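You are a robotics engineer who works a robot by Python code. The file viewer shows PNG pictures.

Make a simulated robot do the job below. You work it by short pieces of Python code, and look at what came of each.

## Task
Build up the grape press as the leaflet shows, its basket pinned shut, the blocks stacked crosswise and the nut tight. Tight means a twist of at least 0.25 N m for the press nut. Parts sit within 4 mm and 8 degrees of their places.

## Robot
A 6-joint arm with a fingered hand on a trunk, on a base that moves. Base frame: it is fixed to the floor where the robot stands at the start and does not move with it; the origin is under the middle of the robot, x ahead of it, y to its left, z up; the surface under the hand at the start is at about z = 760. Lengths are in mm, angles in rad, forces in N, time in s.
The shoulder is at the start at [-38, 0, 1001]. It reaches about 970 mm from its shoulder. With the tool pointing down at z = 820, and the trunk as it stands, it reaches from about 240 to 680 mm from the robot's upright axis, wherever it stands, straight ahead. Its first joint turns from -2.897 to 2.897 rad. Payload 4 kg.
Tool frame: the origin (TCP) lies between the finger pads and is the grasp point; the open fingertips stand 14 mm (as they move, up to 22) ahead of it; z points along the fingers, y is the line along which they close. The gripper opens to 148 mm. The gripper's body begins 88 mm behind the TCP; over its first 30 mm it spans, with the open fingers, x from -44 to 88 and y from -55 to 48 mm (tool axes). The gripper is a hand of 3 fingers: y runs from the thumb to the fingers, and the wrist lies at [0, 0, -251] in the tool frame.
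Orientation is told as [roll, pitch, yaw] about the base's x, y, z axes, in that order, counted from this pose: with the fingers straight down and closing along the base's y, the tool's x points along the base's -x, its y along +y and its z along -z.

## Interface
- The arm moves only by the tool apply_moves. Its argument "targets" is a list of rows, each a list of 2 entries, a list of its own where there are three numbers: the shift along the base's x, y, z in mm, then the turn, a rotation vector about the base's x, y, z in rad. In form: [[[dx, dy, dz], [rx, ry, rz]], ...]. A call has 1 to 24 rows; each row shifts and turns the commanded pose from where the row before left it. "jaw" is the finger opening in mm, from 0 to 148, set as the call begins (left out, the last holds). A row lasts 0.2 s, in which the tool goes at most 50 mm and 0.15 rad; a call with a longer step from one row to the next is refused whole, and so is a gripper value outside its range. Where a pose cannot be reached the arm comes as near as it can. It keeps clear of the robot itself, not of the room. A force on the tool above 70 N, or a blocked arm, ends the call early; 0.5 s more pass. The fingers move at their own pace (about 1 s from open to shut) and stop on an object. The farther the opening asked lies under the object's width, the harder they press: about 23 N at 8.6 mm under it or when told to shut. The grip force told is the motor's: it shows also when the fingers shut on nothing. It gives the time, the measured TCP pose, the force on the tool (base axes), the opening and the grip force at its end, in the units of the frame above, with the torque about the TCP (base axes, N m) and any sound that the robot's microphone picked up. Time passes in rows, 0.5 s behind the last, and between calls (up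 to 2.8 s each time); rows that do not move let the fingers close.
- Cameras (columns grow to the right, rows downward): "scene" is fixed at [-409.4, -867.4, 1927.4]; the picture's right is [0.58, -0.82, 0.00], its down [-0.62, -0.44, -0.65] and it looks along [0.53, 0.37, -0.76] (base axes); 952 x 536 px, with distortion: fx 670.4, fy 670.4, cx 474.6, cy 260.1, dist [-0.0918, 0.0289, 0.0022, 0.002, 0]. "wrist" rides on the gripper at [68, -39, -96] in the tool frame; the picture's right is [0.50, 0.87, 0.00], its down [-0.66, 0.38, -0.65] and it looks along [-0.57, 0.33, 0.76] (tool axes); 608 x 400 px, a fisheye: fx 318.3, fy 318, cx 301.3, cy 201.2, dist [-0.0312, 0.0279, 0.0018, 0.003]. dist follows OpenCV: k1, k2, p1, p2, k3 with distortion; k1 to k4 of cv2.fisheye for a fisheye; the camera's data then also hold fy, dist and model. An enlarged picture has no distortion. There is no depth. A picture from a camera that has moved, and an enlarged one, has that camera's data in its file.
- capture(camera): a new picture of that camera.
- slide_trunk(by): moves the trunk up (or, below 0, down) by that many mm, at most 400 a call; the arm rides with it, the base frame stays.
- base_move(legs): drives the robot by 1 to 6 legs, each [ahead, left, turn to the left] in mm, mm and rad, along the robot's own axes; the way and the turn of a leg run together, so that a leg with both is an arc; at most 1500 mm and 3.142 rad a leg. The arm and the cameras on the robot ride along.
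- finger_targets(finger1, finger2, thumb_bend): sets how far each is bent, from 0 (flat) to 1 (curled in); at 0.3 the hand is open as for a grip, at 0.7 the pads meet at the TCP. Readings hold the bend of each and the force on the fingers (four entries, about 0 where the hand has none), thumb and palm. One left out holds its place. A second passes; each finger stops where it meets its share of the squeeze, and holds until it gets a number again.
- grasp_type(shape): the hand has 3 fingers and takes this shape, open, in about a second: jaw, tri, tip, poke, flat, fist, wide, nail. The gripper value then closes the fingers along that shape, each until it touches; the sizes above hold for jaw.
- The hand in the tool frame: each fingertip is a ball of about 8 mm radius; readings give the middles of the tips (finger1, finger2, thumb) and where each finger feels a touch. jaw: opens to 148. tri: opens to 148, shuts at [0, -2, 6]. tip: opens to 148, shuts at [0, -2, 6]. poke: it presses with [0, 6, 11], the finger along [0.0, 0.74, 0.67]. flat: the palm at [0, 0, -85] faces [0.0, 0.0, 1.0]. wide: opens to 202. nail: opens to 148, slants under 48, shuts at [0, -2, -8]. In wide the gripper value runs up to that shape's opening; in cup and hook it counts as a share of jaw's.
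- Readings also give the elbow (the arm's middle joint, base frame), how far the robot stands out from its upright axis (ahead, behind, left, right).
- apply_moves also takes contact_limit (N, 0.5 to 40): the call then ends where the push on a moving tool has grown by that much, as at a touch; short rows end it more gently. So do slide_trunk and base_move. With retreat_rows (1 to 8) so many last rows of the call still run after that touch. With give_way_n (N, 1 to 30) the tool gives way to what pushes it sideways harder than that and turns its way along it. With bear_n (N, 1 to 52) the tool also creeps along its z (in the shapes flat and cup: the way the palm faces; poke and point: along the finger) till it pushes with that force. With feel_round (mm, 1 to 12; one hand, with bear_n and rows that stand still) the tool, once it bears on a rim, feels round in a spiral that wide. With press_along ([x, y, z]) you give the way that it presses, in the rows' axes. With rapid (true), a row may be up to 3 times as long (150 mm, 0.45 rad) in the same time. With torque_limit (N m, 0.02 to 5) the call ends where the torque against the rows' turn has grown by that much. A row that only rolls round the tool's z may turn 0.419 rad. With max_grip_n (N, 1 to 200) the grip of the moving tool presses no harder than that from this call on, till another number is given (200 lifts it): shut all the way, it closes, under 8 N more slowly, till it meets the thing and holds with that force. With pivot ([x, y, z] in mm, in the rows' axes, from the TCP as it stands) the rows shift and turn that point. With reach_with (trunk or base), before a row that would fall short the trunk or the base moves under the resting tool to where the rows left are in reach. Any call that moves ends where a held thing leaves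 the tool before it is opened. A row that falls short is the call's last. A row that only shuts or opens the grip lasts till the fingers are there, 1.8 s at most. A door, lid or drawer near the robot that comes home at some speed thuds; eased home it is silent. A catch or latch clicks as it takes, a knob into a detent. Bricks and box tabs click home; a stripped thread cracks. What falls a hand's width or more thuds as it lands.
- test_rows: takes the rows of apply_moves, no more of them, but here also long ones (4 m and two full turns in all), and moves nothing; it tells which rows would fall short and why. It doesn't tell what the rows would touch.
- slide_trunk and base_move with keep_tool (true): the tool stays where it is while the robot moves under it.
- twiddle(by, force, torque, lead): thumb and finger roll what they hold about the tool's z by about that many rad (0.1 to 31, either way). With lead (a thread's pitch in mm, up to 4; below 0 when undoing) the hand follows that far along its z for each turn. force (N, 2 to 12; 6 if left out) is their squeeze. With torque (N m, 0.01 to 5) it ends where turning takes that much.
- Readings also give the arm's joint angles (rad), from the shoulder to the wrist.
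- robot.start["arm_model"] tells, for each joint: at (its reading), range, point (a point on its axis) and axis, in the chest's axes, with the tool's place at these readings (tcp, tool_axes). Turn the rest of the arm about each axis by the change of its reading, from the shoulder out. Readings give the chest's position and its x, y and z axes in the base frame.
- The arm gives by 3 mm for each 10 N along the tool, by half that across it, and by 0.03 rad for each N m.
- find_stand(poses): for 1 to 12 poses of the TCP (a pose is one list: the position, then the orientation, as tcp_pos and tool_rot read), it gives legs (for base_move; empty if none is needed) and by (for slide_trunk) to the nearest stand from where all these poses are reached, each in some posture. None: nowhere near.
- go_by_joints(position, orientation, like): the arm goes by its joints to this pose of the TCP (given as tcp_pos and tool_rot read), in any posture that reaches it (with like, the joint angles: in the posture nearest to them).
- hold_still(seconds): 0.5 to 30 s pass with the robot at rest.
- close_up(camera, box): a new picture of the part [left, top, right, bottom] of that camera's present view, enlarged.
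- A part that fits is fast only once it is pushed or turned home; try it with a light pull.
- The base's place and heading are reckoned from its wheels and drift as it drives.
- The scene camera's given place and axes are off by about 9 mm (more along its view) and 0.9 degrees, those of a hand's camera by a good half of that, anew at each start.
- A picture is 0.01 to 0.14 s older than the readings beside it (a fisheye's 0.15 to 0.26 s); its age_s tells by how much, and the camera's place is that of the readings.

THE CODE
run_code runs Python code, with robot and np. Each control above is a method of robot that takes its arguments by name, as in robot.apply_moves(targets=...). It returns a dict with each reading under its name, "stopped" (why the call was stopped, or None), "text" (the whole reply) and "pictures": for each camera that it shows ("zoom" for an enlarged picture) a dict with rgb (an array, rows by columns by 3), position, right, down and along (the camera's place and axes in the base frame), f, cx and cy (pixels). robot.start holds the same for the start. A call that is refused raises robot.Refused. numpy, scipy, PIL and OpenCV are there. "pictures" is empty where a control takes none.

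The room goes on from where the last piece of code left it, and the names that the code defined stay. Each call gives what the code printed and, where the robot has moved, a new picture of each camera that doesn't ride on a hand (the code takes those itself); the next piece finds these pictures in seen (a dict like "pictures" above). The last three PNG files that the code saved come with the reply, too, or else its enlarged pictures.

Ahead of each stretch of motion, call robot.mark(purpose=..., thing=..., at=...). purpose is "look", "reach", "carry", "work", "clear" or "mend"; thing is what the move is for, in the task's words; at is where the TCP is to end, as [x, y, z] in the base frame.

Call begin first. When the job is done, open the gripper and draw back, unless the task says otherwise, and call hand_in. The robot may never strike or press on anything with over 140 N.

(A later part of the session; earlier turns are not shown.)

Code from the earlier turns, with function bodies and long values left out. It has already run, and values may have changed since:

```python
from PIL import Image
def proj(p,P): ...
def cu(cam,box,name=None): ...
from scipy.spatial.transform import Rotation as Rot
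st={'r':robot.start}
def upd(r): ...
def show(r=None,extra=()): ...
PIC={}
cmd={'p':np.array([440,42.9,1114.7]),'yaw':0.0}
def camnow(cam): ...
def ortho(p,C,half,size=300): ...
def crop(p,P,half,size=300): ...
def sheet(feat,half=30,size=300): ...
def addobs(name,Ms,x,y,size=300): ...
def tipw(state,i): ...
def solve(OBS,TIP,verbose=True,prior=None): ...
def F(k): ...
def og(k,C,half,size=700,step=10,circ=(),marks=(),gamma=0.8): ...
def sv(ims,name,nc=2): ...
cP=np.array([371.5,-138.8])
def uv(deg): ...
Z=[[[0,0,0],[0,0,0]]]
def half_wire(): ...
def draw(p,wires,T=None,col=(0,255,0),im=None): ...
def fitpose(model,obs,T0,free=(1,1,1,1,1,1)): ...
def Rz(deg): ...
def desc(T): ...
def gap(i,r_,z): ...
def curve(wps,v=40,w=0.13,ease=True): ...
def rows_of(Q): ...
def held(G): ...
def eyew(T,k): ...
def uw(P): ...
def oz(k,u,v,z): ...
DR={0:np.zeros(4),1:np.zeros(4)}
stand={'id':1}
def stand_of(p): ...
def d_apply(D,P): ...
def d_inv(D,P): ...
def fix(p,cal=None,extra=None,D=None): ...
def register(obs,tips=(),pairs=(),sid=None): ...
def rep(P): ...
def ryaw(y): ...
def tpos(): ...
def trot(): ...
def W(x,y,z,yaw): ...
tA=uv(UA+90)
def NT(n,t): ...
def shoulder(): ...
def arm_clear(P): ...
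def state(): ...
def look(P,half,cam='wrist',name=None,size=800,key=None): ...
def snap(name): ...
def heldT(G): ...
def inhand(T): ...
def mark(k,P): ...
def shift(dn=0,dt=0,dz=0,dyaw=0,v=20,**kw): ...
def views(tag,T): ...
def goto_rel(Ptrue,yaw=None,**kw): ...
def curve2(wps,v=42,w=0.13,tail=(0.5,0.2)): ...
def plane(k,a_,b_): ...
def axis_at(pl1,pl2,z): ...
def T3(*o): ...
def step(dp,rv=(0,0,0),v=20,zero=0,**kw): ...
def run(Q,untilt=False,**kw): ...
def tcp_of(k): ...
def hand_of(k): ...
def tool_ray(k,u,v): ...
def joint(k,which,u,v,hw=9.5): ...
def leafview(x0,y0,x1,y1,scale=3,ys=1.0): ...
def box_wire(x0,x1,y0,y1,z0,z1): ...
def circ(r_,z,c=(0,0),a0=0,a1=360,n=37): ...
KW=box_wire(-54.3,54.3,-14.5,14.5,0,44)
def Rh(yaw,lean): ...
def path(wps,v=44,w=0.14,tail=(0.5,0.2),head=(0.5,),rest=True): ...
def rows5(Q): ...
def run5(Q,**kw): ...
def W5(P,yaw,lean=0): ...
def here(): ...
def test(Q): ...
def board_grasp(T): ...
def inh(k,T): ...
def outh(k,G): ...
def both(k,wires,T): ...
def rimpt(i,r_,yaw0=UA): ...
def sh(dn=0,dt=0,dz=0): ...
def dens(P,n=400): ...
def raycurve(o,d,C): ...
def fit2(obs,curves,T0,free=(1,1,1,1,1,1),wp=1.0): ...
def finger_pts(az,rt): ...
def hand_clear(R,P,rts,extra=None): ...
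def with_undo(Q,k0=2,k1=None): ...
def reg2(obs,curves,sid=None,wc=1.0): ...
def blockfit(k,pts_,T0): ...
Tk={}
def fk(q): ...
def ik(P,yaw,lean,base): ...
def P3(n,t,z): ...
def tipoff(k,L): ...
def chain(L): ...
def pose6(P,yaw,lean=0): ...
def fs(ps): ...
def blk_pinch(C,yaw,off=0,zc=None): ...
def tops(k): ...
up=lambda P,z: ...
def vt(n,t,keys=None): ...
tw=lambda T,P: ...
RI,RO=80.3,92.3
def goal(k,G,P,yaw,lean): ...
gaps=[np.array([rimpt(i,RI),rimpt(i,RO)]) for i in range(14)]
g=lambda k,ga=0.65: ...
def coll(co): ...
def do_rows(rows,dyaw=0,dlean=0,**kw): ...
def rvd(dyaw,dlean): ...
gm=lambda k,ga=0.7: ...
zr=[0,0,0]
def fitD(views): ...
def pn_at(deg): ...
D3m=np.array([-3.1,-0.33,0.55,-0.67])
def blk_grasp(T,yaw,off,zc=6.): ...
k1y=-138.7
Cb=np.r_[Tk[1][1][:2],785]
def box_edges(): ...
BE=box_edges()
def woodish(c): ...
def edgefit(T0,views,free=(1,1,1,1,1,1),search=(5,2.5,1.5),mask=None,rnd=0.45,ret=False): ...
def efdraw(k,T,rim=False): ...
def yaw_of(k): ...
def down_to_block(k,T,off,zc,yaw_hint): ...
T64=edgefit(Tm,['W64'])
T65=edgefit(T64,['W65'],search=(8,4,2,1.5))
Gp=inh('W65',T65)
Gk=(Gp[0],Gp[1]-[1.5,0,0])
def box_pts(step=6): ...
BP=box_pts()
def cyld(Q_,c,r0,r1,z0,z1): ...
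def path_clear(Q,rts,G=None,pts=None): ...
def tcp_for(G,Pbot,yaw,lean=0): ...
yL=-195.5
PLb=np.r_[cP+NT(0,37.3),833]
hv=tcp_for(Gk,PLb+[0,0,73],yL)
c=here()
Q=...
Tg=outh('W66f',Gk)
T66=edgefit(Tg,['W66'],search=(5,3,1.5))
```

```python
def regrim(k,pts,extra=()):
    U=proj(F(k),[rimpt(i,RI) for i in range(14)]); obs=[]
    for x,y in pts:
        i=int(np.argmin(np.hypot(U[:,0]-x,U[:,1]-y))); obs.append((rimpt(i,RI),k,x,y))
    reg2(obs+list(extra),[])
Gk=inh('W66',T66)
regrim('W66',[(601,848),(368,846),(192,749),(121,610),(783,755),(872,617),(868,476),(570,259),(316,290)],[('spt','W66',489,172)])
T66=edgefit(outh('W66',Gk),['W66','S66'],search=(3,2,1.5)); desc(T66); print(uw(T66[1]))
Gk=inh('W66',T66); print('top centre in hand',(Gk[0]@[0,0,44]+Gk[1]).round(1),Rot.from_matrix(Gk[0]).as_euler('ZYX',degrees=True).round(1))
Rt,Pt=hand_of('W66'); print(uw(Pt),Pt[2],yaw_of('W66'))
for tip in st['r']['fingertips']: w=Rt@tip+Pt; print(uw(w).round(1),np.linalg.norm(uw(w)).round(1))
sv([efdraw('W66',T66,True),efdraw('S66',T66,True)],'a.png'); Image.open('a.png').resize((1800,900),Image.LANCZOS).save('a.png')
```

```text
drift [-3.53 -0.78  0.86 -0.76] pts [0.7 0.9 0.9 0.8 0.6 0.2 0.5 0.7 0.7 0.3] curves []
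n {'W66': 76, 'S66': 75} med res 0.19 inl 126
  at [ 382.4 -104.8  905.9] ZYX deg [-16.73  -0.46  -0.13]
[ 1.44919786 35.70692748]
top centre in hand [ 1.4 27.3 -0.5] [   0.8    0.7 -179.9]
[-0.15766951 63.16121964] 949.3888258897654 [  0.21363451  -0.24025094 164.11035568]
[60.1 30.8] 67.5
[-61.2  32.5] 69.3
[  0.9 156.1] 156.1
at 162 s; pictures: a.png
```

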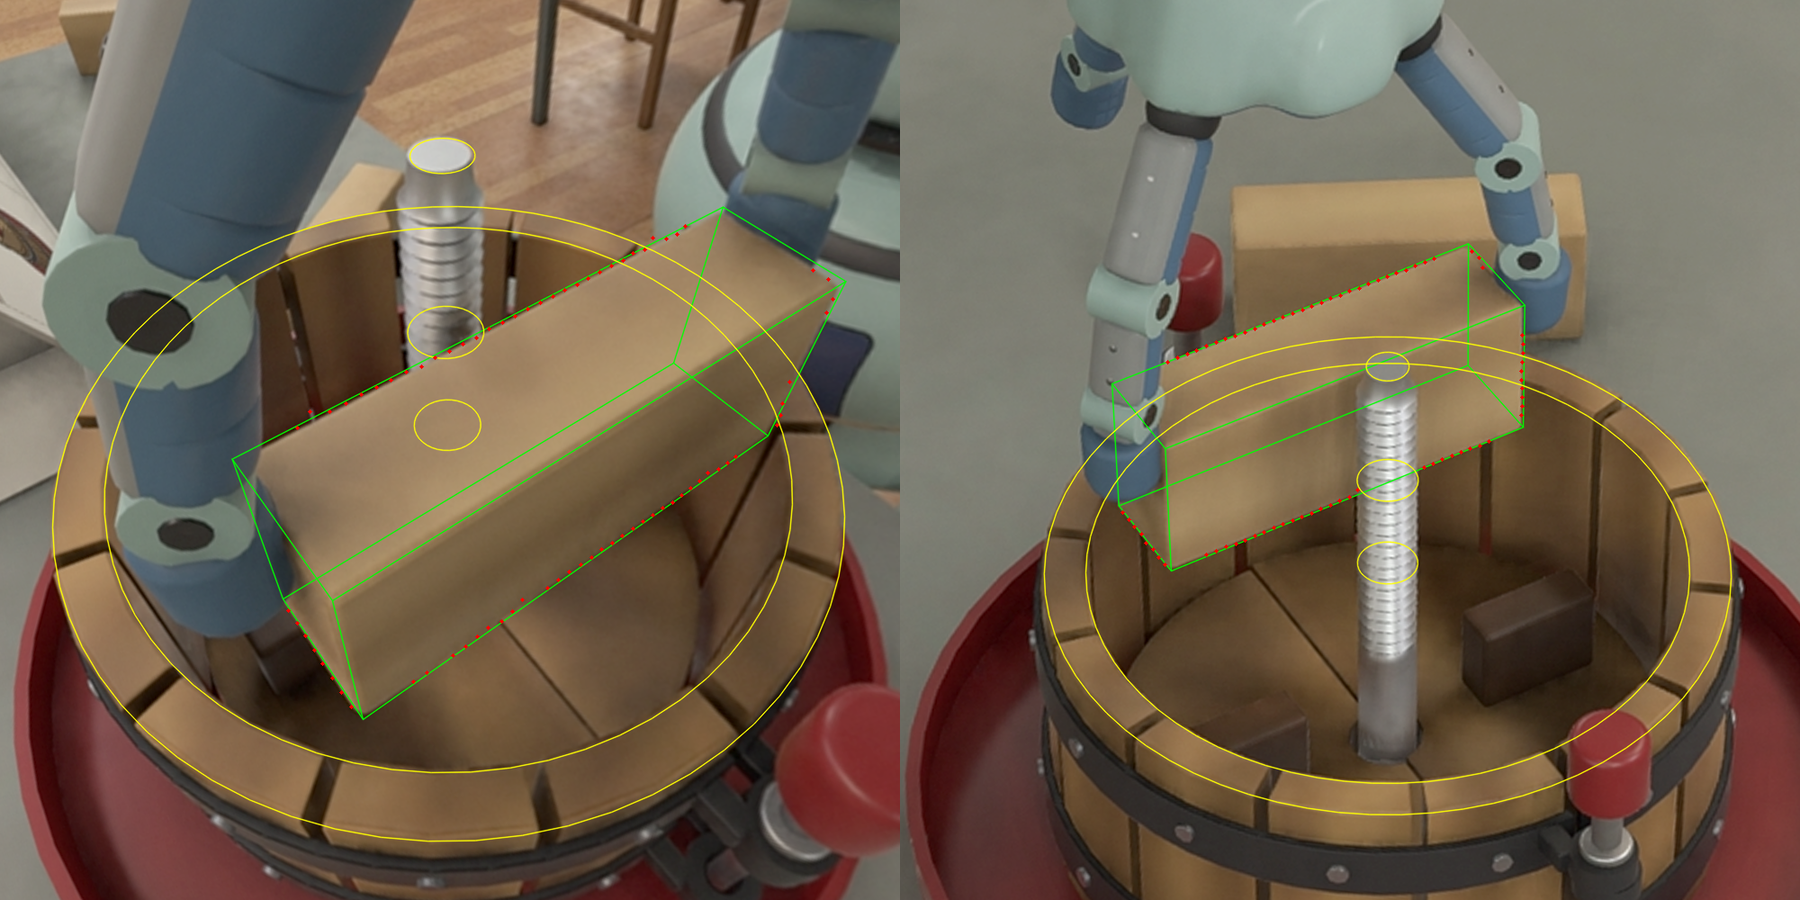

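```python
print([k for k in PIC if not (k[0] in 'WS' and k[1].isdigit())])
a=cu('scene',[486,222,566,302]); b_=cu('scene',[545,318,610,383])
A=np.array(Image.fromarray(a['rgb']).resize((900,900),Image.BICUBIC)); B=np.array(Image.fromarray(b_['rgb']).resize((900,900),Image.BICUBIC))
print(a['rgb'].shape,b_['rgb'].shape)
sv([A,B],'a.png')
import glob; print(sorted(glob.glob('*.png')))
```

```text
['SA', 'SP', 'Sps', 'SB', 'Sleaf', 'Splate', 'Sb4', 'Sb3', 'Sb1', 'Sbd1', 'Sbd2', 'Sbr', 'Str', 'tmp']
(537, 952, 3) (537, 952, 3)
['a.png', 'b.png', 'c.png', 'l1.png', 'l2.png', 'l3.png', 'leaf.png', 'parts.png', 'rect.png', 's.png', 'w.png', 'w1.png', 'w2.png']
at 162 s; pictures: a.png
```

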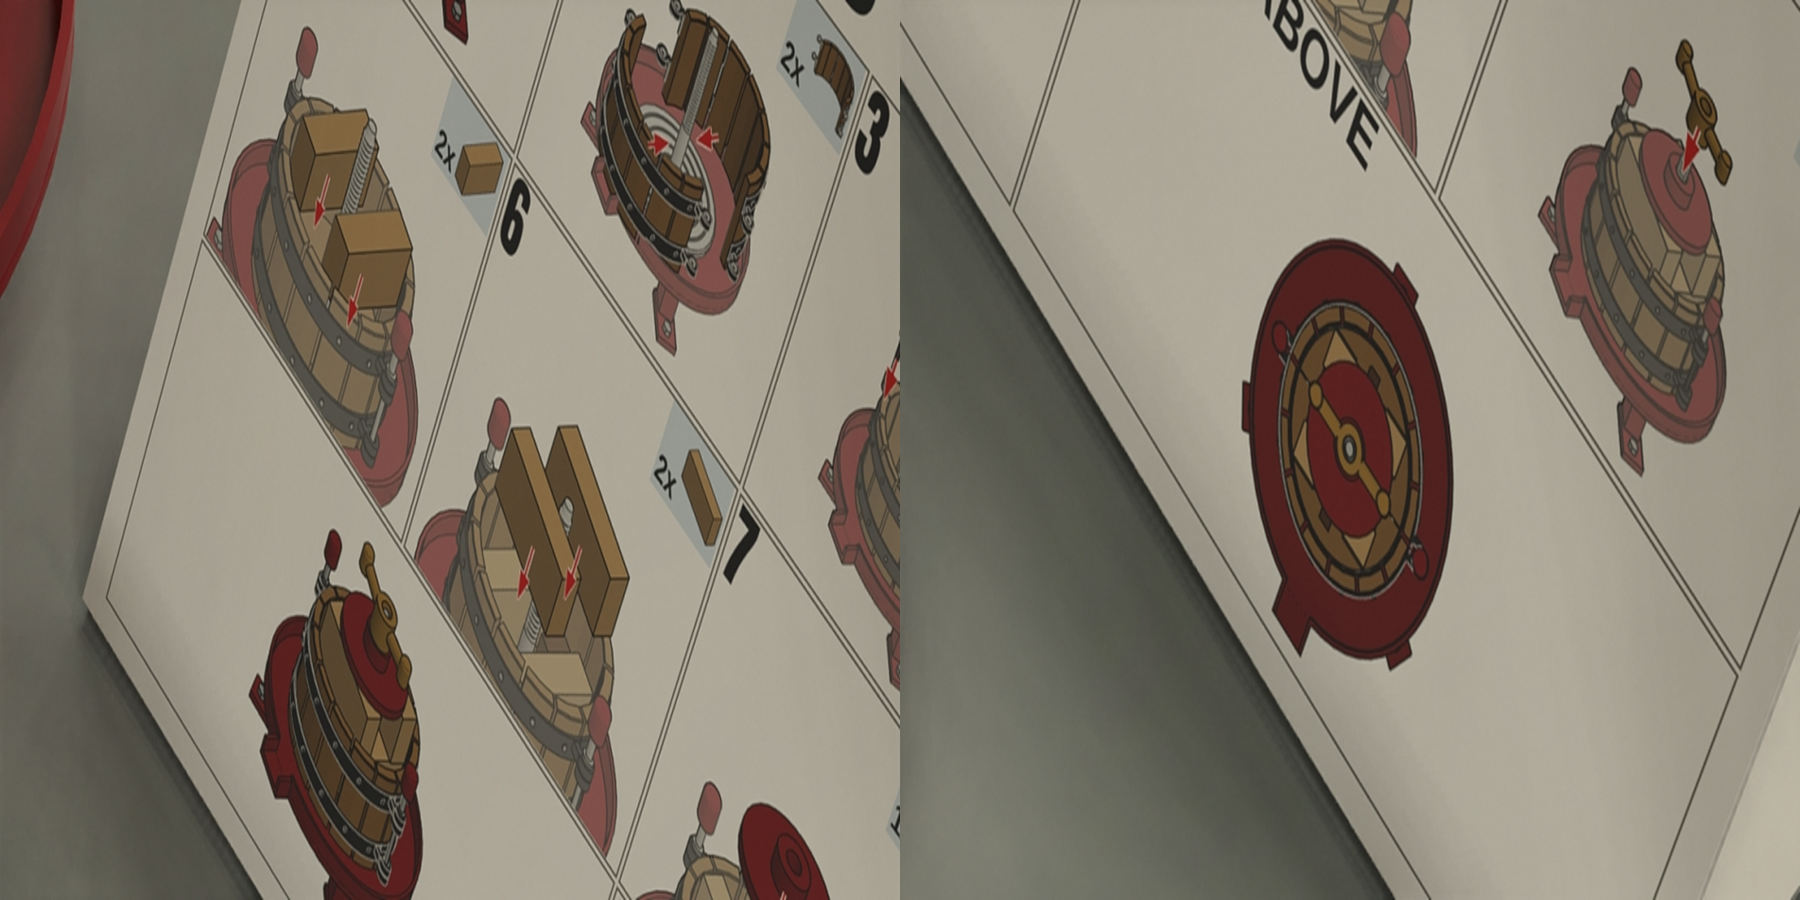

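```python
r=upd(robot.finger_targets(thumb_bend=0.05)); show(extra=('finger forces','fingertips'))
assert r['fingertips'][2][1]<-92
rv=rvd(1.0,0)
rows=[[sh(-0.6,1.0,-2).tolist(),(rv*0.6).tolist()],[sh(-0.4,0.6,-3).tolist(),(rv*0.4).tolist()]]+[[[0,0,-5.],zr]]*12+[[[0,0,-3.],zr]]+[[[0,0,-2.],zr]]*3+Z*2
print(np.sum([q[0] for q in rows],0))
r=do_rows(rows,1.0,0,contact_limit=4); show(extra=('finger forces',))
snap('W67f'); Tg=outh('W67f',Gk); desc(Tg); print(uw(Tg[1]))
look(np.r_[cP+NT(0,25),875],95,key='W67',size=900); look(np.r_[cP+NT(0,30),890],110,cam='scene',key='S67',size=900)
sv([draw(PIC['W67'],gaps,None,im=draw(PIC['W67'],KW,Tg)),draw(PIC['S67'],KW,Tg)],'a.png')
```

```text
t 163.1 stop None pos [389.5, -76.5, 947.9] rot deg [  0.3  -0.1 164.8] F [0.1, -0.1, -0.7] M [0.02, -0.02, 0.0] gap 138.9 gf 6.5
   finger forces [6.6, 6.8, 0.1, 0.1, 0.0, 0.1]
   fingertips [[60.5, 31.9, 8.9], [-60.8, 31.0, 8.8], [-0.2, -107.9, -10.7]]
   > mean force: [-0.03, -0.09, -0.86]
   > touch: [[56.3, 31.7, 7.7], [-53.7, 30.8, 6.5], -]
[ -0.56008012   1.801752   -74.        ]
t 167.4 stop stopped in row 19: the force on the tool changed by as much as was asked; the commanded pose now lies on the row's line, as far along as the tool got pos [388.3, -73.9, 877.9] rot deg [  0.3  -0.1 165.7] F [0.1, -0.1, 1.0] M [-0.04, 0.02, 0.02] gap 139.6 gf 6.4
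   finger forces [6.7, 6.9, 0.0, 0.0, 0.0, 0.0]
   > touch: [[56.5, 32.0, 6.4], [-54.0, 31.0, 7.0], -]
   > joints allow a turn about the tool's z of: [0.873, -5.061]
   > stopped in row 19: the force on the tool changed by as much as was asked; the commanded pose now lies on the row's line, as far along as the tool got
  at [ 382.3 -101.4  835.6] ZYX deg [-15.95  -0.52  -0.24]
[ 0.40560521 38.96650221]
at 167 s; pictures: scene, a.png
```

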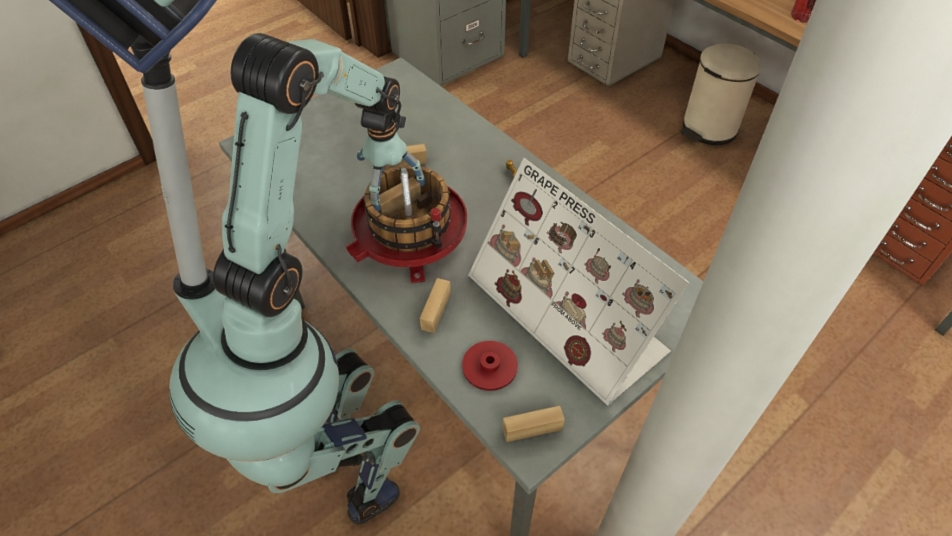

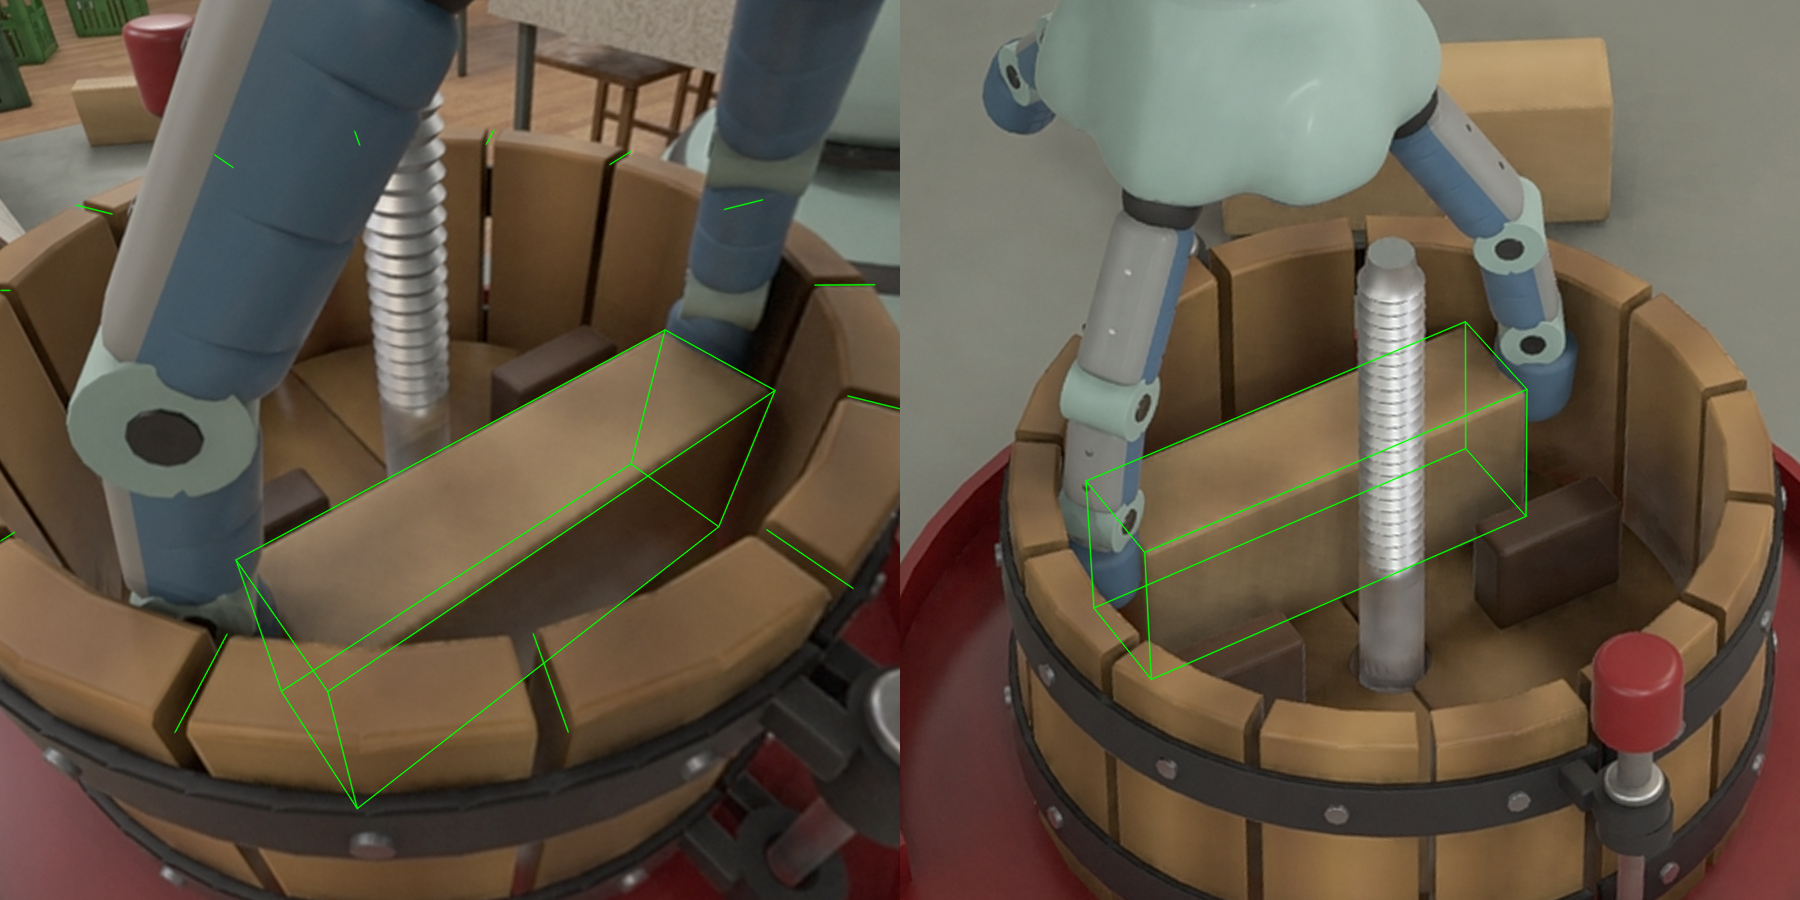

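```python
robot.mark(purpose='clear',thing='first block',at=[395.,-65.,985.])
r=upd(robot.finger_targets(finger1=0.34,finger2=0.34)); show(extra=('bend','finger forces','fingertips'))
look(np.r_[cP+NT(0,25),875],95,key='W68',size=900); look(np.r_[cP+NT(0,30),890],110,cam='scene',key='S68',size=900)
sv([draw(PIC['W68'],KW,Tg),draw(PIC['S68'],KW,Tg)],'a.png')
```

```text
t 168.7 stop None pos [388.5, -73.9, 877.8] rot deg [  0.2  -0.1 165.7] F [0.7, -1.0, 0.2] M [0.0, 0.01, 0.02] gap 145.1 gf 0.2
   bend [0.34, 0.34, 0.17]
   finger forces [0.0, 0.3, 0.1, 0.0, 0.0, 0.0]
   fingertips [[63.8, 36.7, 6.4], [-63.9, 36.6, 7.2], [0.0, -109.2, -12.2]]
   > mean force: [0.22, -0.03, 0.12]
   > touch: [-, [-73.3, 32.9, -15.3], -]
at 169 s; pictures: scene, a.png
```

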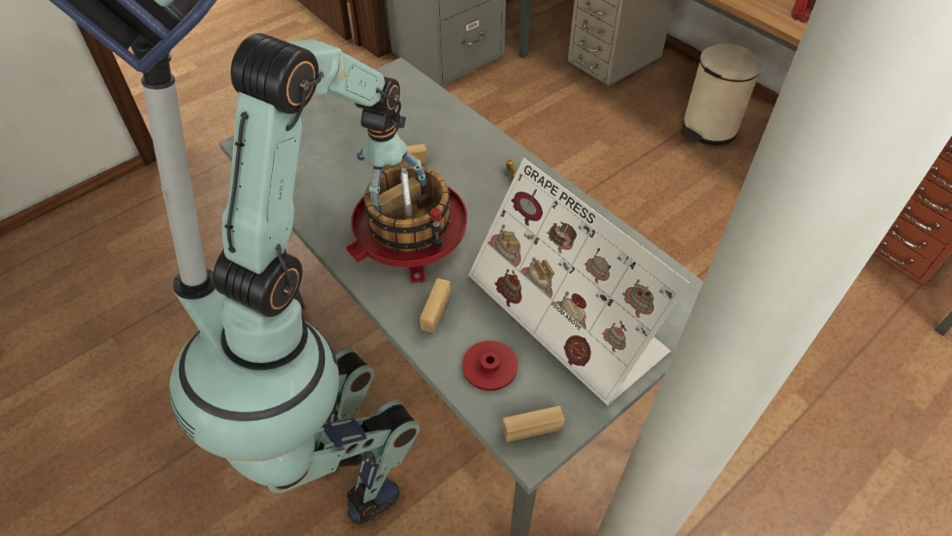

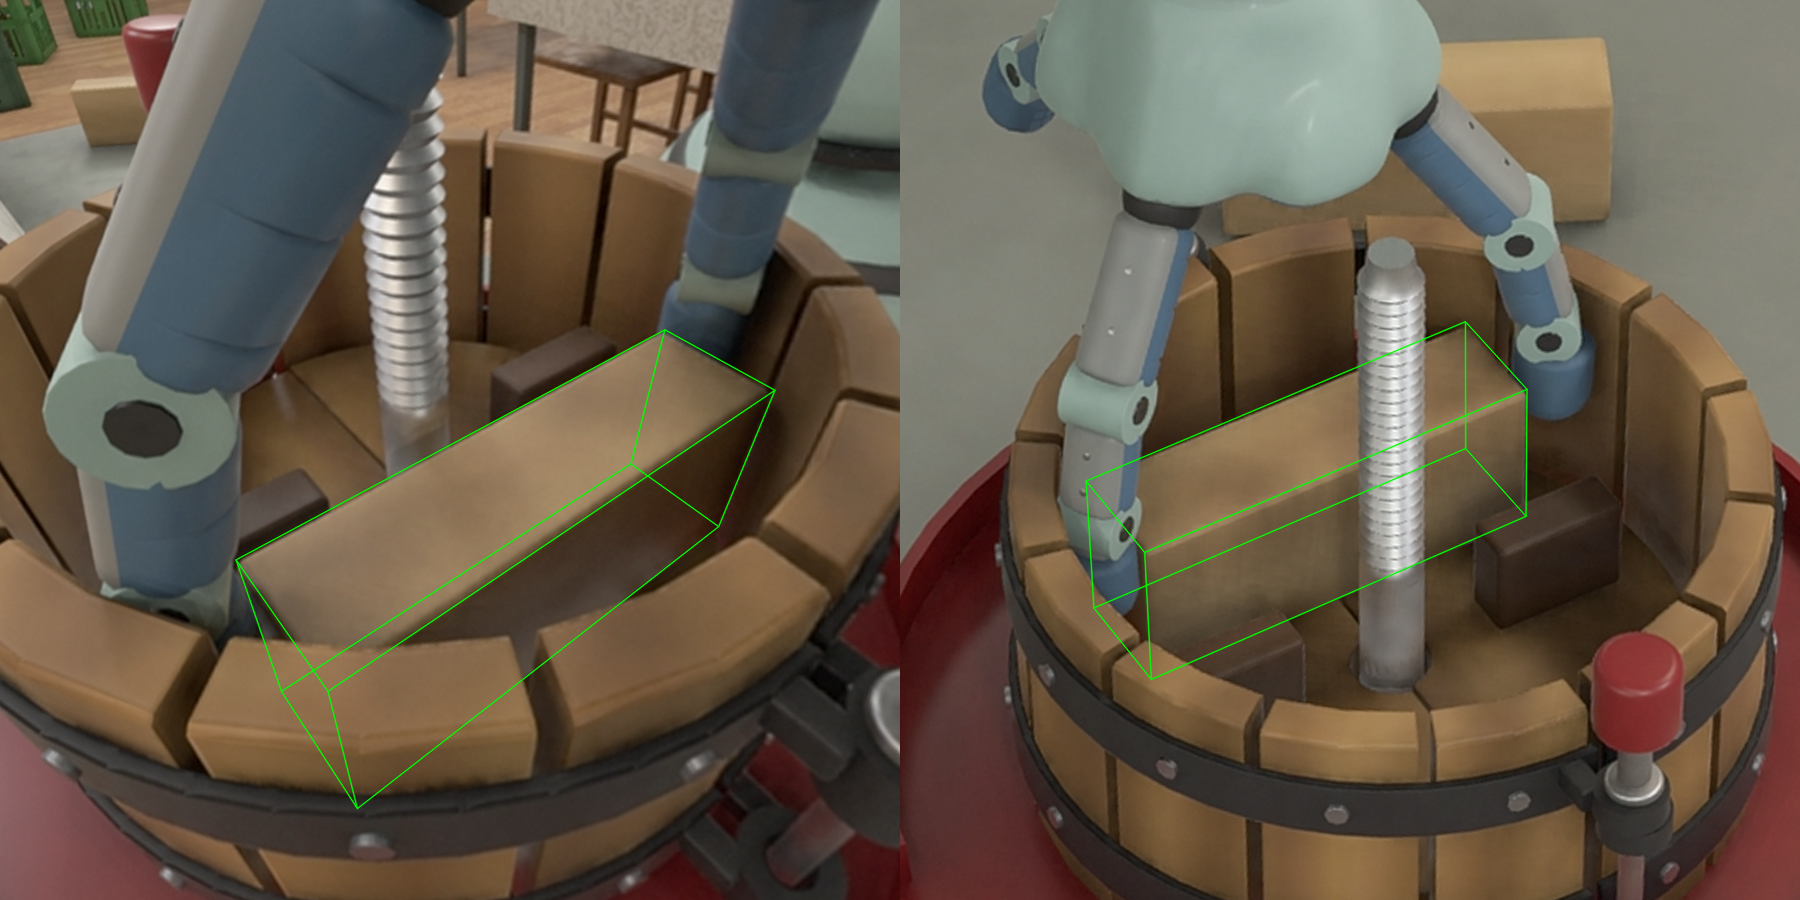

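```python
c=cmd['p'].copy(); y0=cmd['yaw']
Q=path([[*(c+sh(0.3,0,22)),y0,0],[*(c+sh(0.5,1,50)),y0,0],[*(c+sh(6,10,85)),y0+3,0]],v=26,head=(0.3,0.6),tail=(0.7,0.3)); test(Q)
r=run5(Q); show(extra=('finger forces',))
TL1=(Rz(-15.9),np.r_[cP+NT(0.4,38.3),834.5])
look(np.r_[cP+NT(0,15),880],105,key='W69',size=900); look(np.r_[cP+NT(0,20),870],95,cam='scene',key='S69',size=900)
sv([draw(PIC['W69'],gaps,None,im=draw(PIC['W69'],KW,TL1)),draw(PIC['S69'],KW,TL1)],'a.png')
```

```text
every row is in reach
t 170.3 stop None pos [397.0, -64.2, 964.0] rot deg [  0.5   0.1 168.7] F [0.8, 0.2, 0.2] M [-0.01, 0.03, -0.01] gap 144.9 gf 0.1
   finger forces [0.1, 0.1, 0.0, 0.0, 0.0, 0.0]
   > joints allow a turn about the tool's z of: [0.873, -4.887]
at 170 s; pictures: scene, a.png
```

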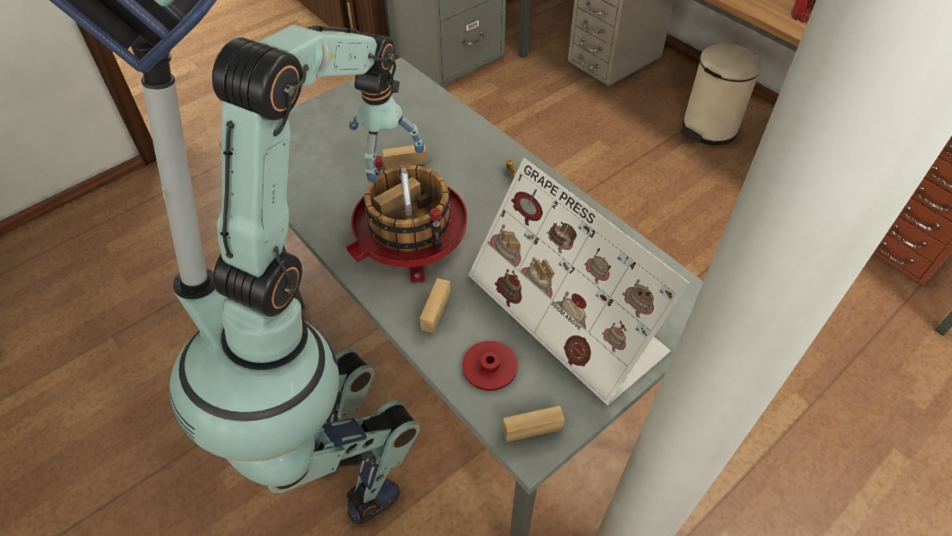

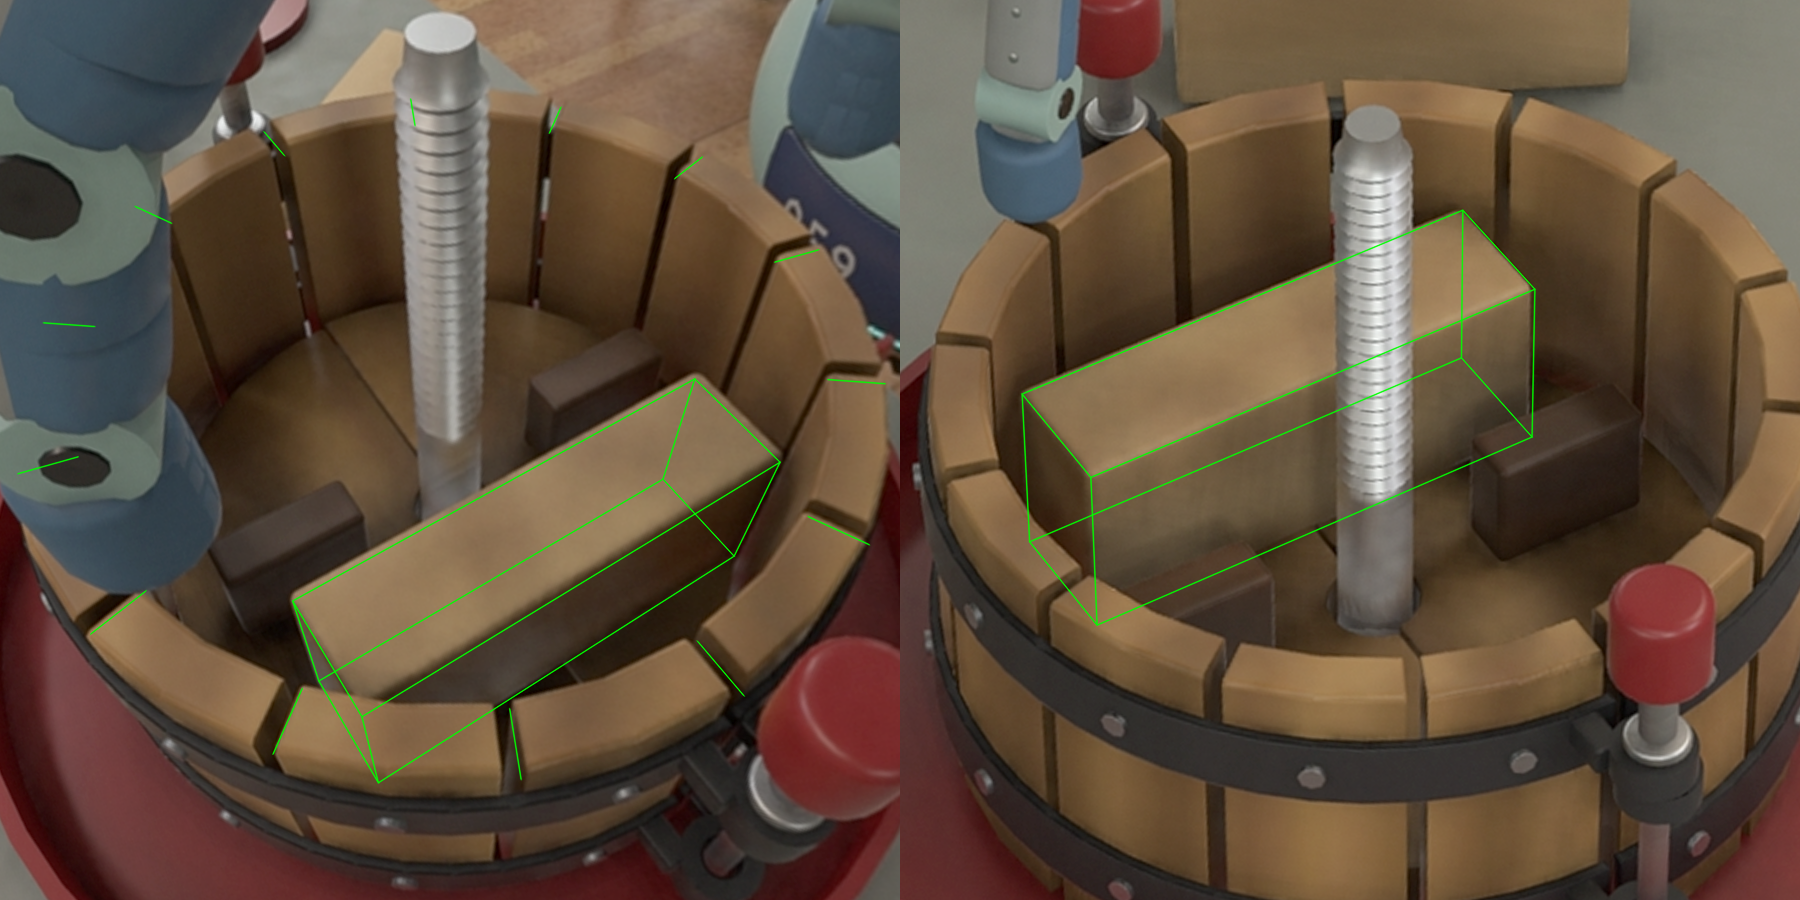

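```python
DR[3]=D3m.copy(); desc(Tk[2])
k2y=-44.; gk=blk_grasp(Tk[2],k2y,4); hv=gk+[*(8*uv(k2y+90)),48]; print(uw(gk),hand_clear(Rh(k2y,0),gk,(82,82,82)),hand_clear(Rh(k2y,0),gk+[0,0,25],(82,82,82)))
Q=path([W5(np.r_[cP+NT(55,135),975],-150,0),W5(np.r_[cP+NT(112,186),945],-90,0),W5(hv,k2y,0)],v=42,w=0.146,head=(0.6,),tail=(0.6,0.25)); print(len(Q)); test(Q); path_clear(Q,(82,82,82))
robot.mark(purpose='reach',thing='second block',at=[float(v) for v in rep(gk)])
r=run5(Q,jaw=148); show(extra=('bend','fingertips'))
snap('W70f'); Cb=np.r_[Tk[2][1][:2],785]
look(Cb,85,key='W70'); look(Cb+[0,0,20],100,cam='scene',key='S70')
Ta=edgefit(Tk[2],['W70'],free=(0,0,1,1,1,1),search=(8,4,2,1.5)); desc(Ta)
sv([efdraw('W70',Ta),draw(PIC['S70'],KW,Tk[2])],'a.png'); print(hand_of('W70')[1],tpos(),yaw_of('W70'))
```

```text
at [564.4  31.4 760. ] ZYX deg [-44.01   0.     0.  ]
[125.16272341 187.41578471] {'f1': {}, 'f2': {}, 'th': {'tray': 3}, 'palm': {}, 'cam': {}} {'f1': {}, 'f2': {}, 'th': {'tray': 3}, 'palm': {}, 'cam': {}}
22
every row is in reach
{'th-tray': 20}
t 174.6 stop None pos [546.4, 15.3, 851.3] rot deg [ -0.2  -0.2 -43.6] F [-0.2, -0.6, 0.4] M [0.01, -0.01, -0.02] gap 147.4 gf 0.1
   bend [0.3, 0.3, 0.28]
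   fingertips [[70.5, 41.2, 5.8], [-71.1, 41.1, 5.6], [0.0, -82.1, 6.5]]
   > joints allow a turn about the tool's z of: [3.491, -2.443]
n {'W70': 102} med res 0.21 inl 96
  at [564.5  28.2 761.4] ZYX deg [-42.27   0.     0.  ]
[549.63680304  12.71445241 853.13825384] [546.97693201  13.23652321 851.85      ] [ -0.05268257  -0.27411719 -44.38826314]
at 175 s; pictures: scene, a.png
```

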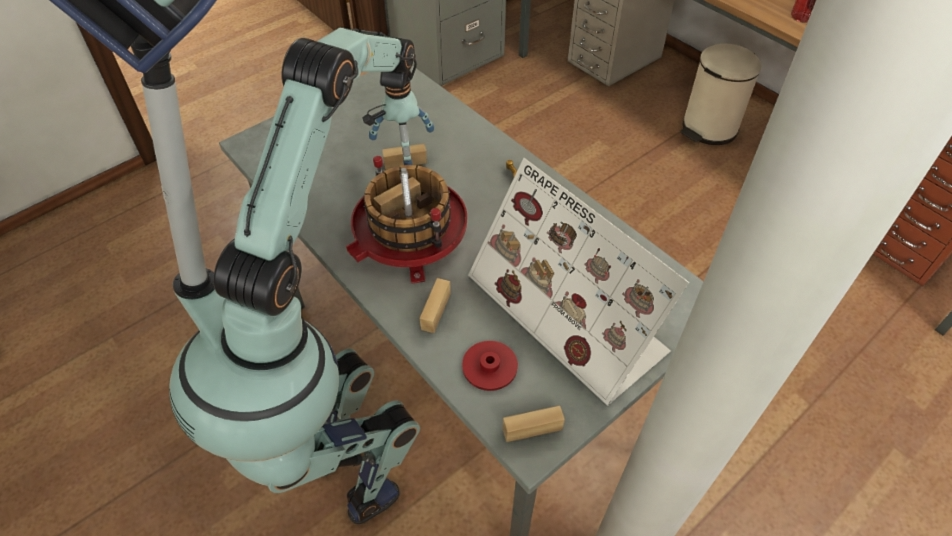

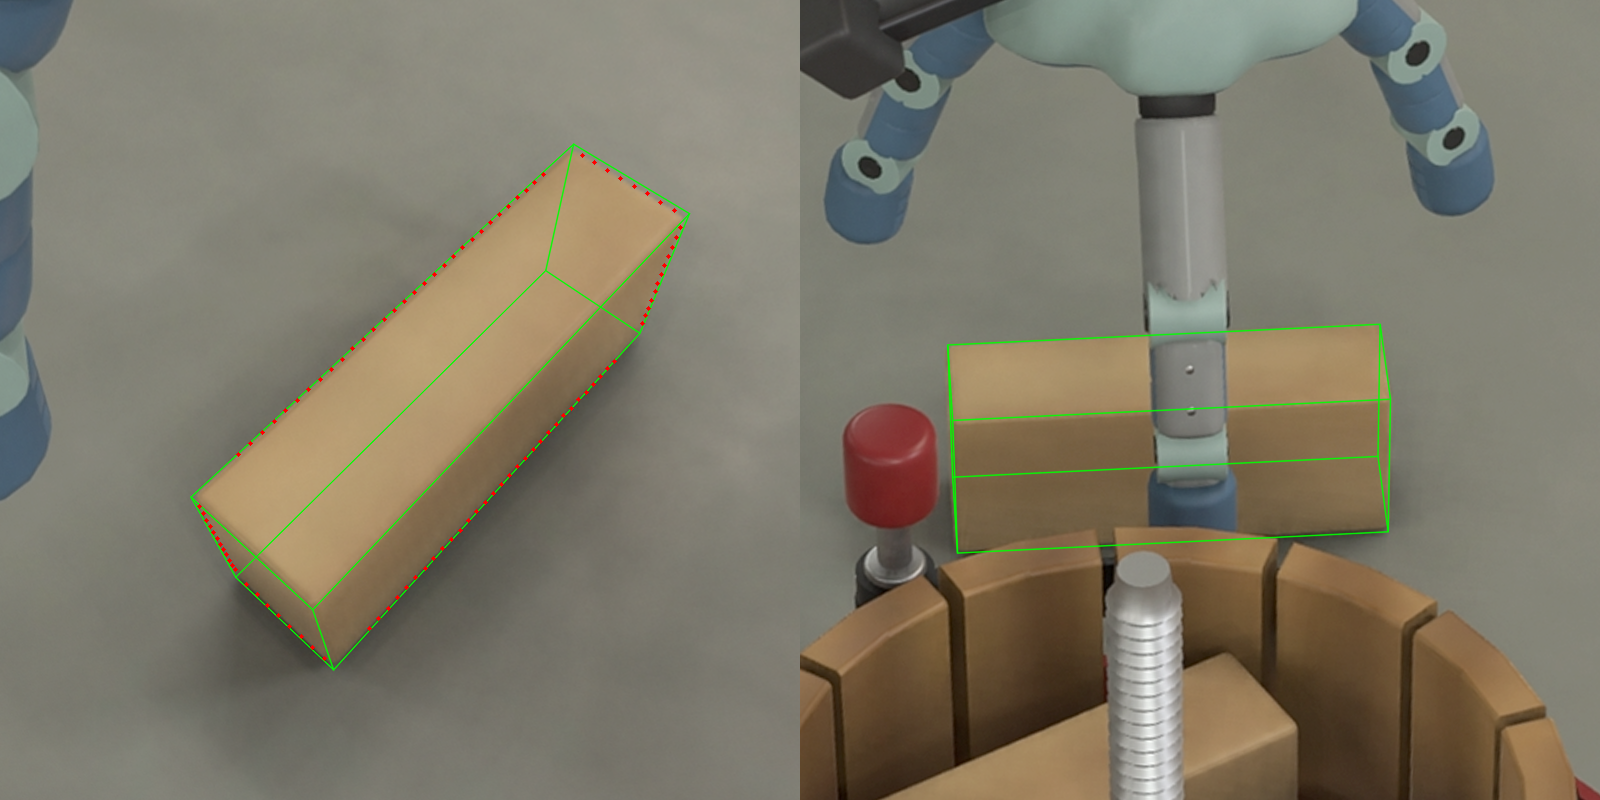

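```python
look(Cb,85,key='W70')
Ta=edgefit(Tk[2],['W70'],free=(0,0,1,1,1,1),search=(8,4,2,1.5)); desc(Ta)
Tf_=edgefit(Ta,['W70']); desc(Tf_)
print(hand_of('W70')[1],tpos(),yaw_of('W70'))
Gp=inh('W70',Ta); print('top centre in hand',(Gp[0]@[0,0,44]+Gp[1]).round(1),Rot.from_matrix(Gp[0]).as_euler('ZYX',degrees=True).round(1))
sv([efdraw('W70',Ta)],'a.png',1)
```

```text
n {'W70': 102} med res 0.22 inl 94
  at [564.5  28.2 761.4] ZYX deg [-42.27   0.     0.  ]
n {'W70': 102} med res 0.05 inl 102
  at [564.5  28.1 760.5] ZYX deg [-42.44   0.1   -1.18]
[549.63680304  12.71445241 853.13825384] [546.97693201  13.23652321 851.85      ] [ -0.05268257  -0.27411719 -44.38826314]
top centre in hand [ 0.5 21.5 47.7] [ 177.9   -0.3 -179.9]
at 175 s; pictures: a.png
```

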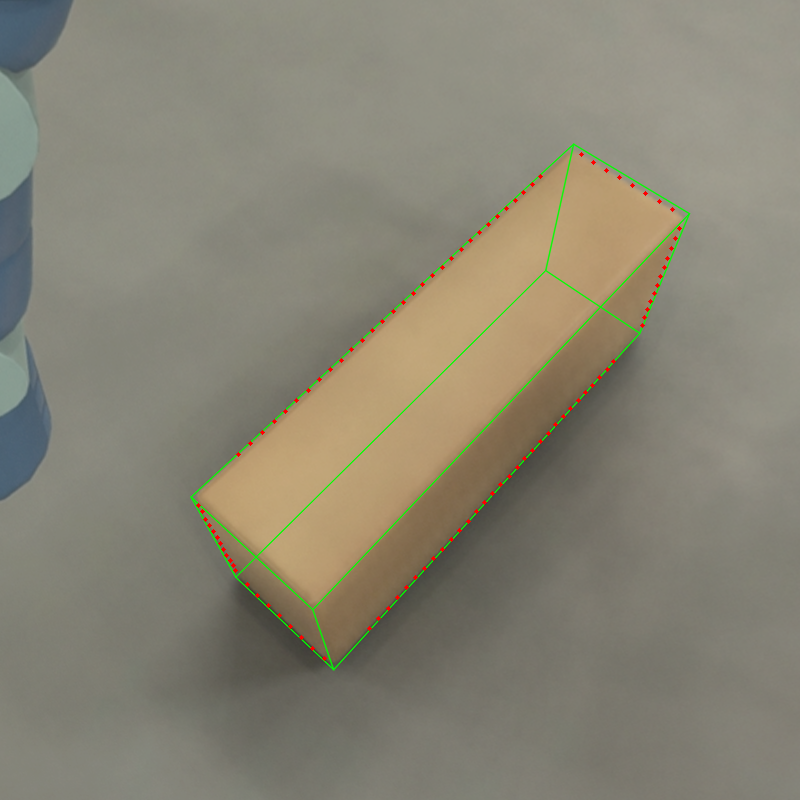

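```python
a_,b_=oz('S70',66,203,845.5),oz('S70',651,175,845.5); print('tips by scene',a_.round(1),b_.round(1),np.degrees(np.arctan2(*(b_-a_)[1::-1])).round(2),((a_+b_)/2).round(1))
print('tips by readings',[d_apply(DR[3],tipw(state(),i)).round(1) for i in (0,1)])
Tm=(Rz(-43.2),np.r_[Ta[1][:2]+[0.5,0.7],761.0])
Rt,Pt=hand_of('W70'); top_=Tm[1]+[0,0,44]; P=np.r_[top_[:2]+uv(-43.2+90)*(4-36),top_[2]-0.5]; d=Rz(-DR[3][3])@(P-Pt); dy=-43.2-yaw_of('W70')[2]; print(d,dy)
c=cmd['p'].copy()
Q=path([[*(c+[d[0]*0.3,d[1]*0.3,d[2]*0.6]),cmd['yaw']+dy*0.8,0],[*(c+d),cmd['yaw']+dy,0]],v=18,head=(0.6,),tail=(0.6,0.3)); path_clear(Q,(82,82,82))
r=run5(Q); show(extra=('finger forces',))
look(Cb+[0,0,8],85,key='W71'); T71=edgefit(Tm,['W71'],search=(6,3,1.5)); desc(T71); Gp=inh('W71',T71); print('top centre in hand',(Gp[0]@[0,0,44]+Gp[1]).round(1),Rot.from_matrix(Gp[0]).as_euler('ZYX',degrees=True).round(1))
sv([efdraw('W71',T71)],'a.png',1)
```

```text
tips by scene [526.5  97.1 845.5] [631.   -3.6 845.5] -43.92 [578.7  46.8 845.5]
tips by readings [array([525.3,  91.9, 845.7]), array([626.6,  -7. , 846.3])]
[ -6.48305845  -7.17761665 -48.63825384] 1.1882631389406342
{'th-tray': 2}
t 175.9 stop None pos [542.4, 8.8, 800.8] rot deg [  0.   -0.2 -43.1] F [0.0, 0.1, -0.4] M [0.01, 0.04, 0.01] gap 147.4 gf 0.0
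   finger forces [0.1, 0.0, 0.1, 0.0, 0.0, 0.0]
   > joints allow a turn about the tool's z of: [3.491, -2.443]
n {'W71': 97} med res 0.06 inl 97
  at [563.   28.2 758.6] ZYX deg [-43.73   0.47  -0.81]
top centre in hand [-0.1 30.4 -0.3] [-180.    -0.8  179.2]
at 176 s; pictures: scene, a.png
```

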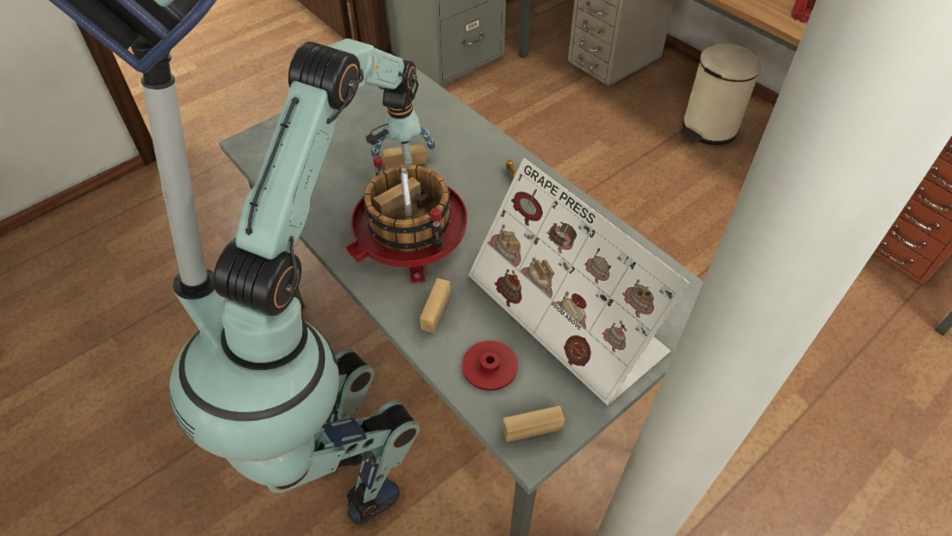

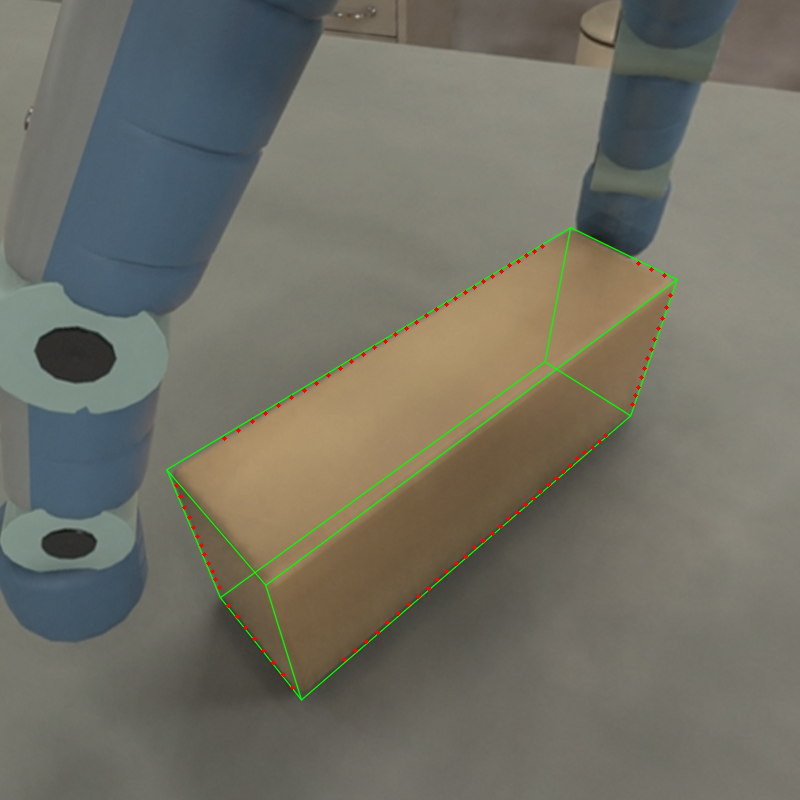

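```python
r=upd(robot.finger_targets(finger1=0.5,finger2=0.5)); show(extra=('bend','finger forces','fingertips'))
look(Cb+[0,0,8],85,key='W72'); T72=edgefit((T71[0],T71[1]-np.r_[5*uv(46.5),0]),['W72'],search=(5,3,1.5)); Gp=inh('W72',T72); desc(T72); print('top centre in hand',(Gp[0]@[0,0,44]+Gp[1]).round(1),Rot.from_matrix(Gp[0]).as_euler('ZYX',degrees=True).round(1))
Gk=(Gp[0],Gp[1]*[0,1,1]+[0.5,0,0])
yR=-15.5; PRb=np.r_[cP+NT(0,-37.6),834.5]
hv=tcp_for(Gk,PRb+[0,0,72],yR); print(hv,uw(hv))
c=here()
Q=path([W5(c+[*(4*uv(46)),40],-43,0),W5(np.r_[cP+NT(112,155),945],-37,0),W5(np.r_[cP+NT(70,60),1028],-27,0),W5(np.r_[cP+NT(22,-42),1022],-18,0),W5(hv+[*NT(3,-2),30],yR,0),W5(hv,yR,0)],v=40,head=(0.4,0.7),tail=(0.6,0.3,0.15)); print(len(Q)); test(Q); path_clear(Q,(69,69,82),Gk)
sv([efdraw('W72',T72)],'a.png',1)
```

```text
t 177.2 stop None pos [542.3, 9.1, 801.2] rot deg [  0.   -0.2 -43.1] F [-0.3, 0.0, 0.0] M [0.0, 0.01, -0.01] gap 114.0 gf 7.1
   bend [0.37, 0.37, 0.32]
   finger forces [7.2, 7.1, 0.0, 0.1, 0.0, 0.0]
   fingertips [[61.2, 31.7, 9.6], [-59.7, 31.1, 8.5], [0.0, -81.7, 6.5]]
   > mean force: [-0.14, 0.17, -0.03]
   > touch: [[54.2, 31.3, 6.7], [-55.2, 32.1, 6.2], -]
n {'W72': 84} med res 0.05 inl 84
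  at [559.5  27.6 762.3] ZYX deg [-43.63   0.39  -1.06]
top centre in hand [ 1.8 27.7 -3.7] [180.   -0.8 178.9]
[ 354.75828077 -201.03967803  946.80477556] [  0.5        -64.45007901]
18
every row is in reach
{'th-tray': 2, 'held-sp': 3, 'held-wall': 8, 'th-pin': 22}
at 177 s; pictures: scene, a.png
```

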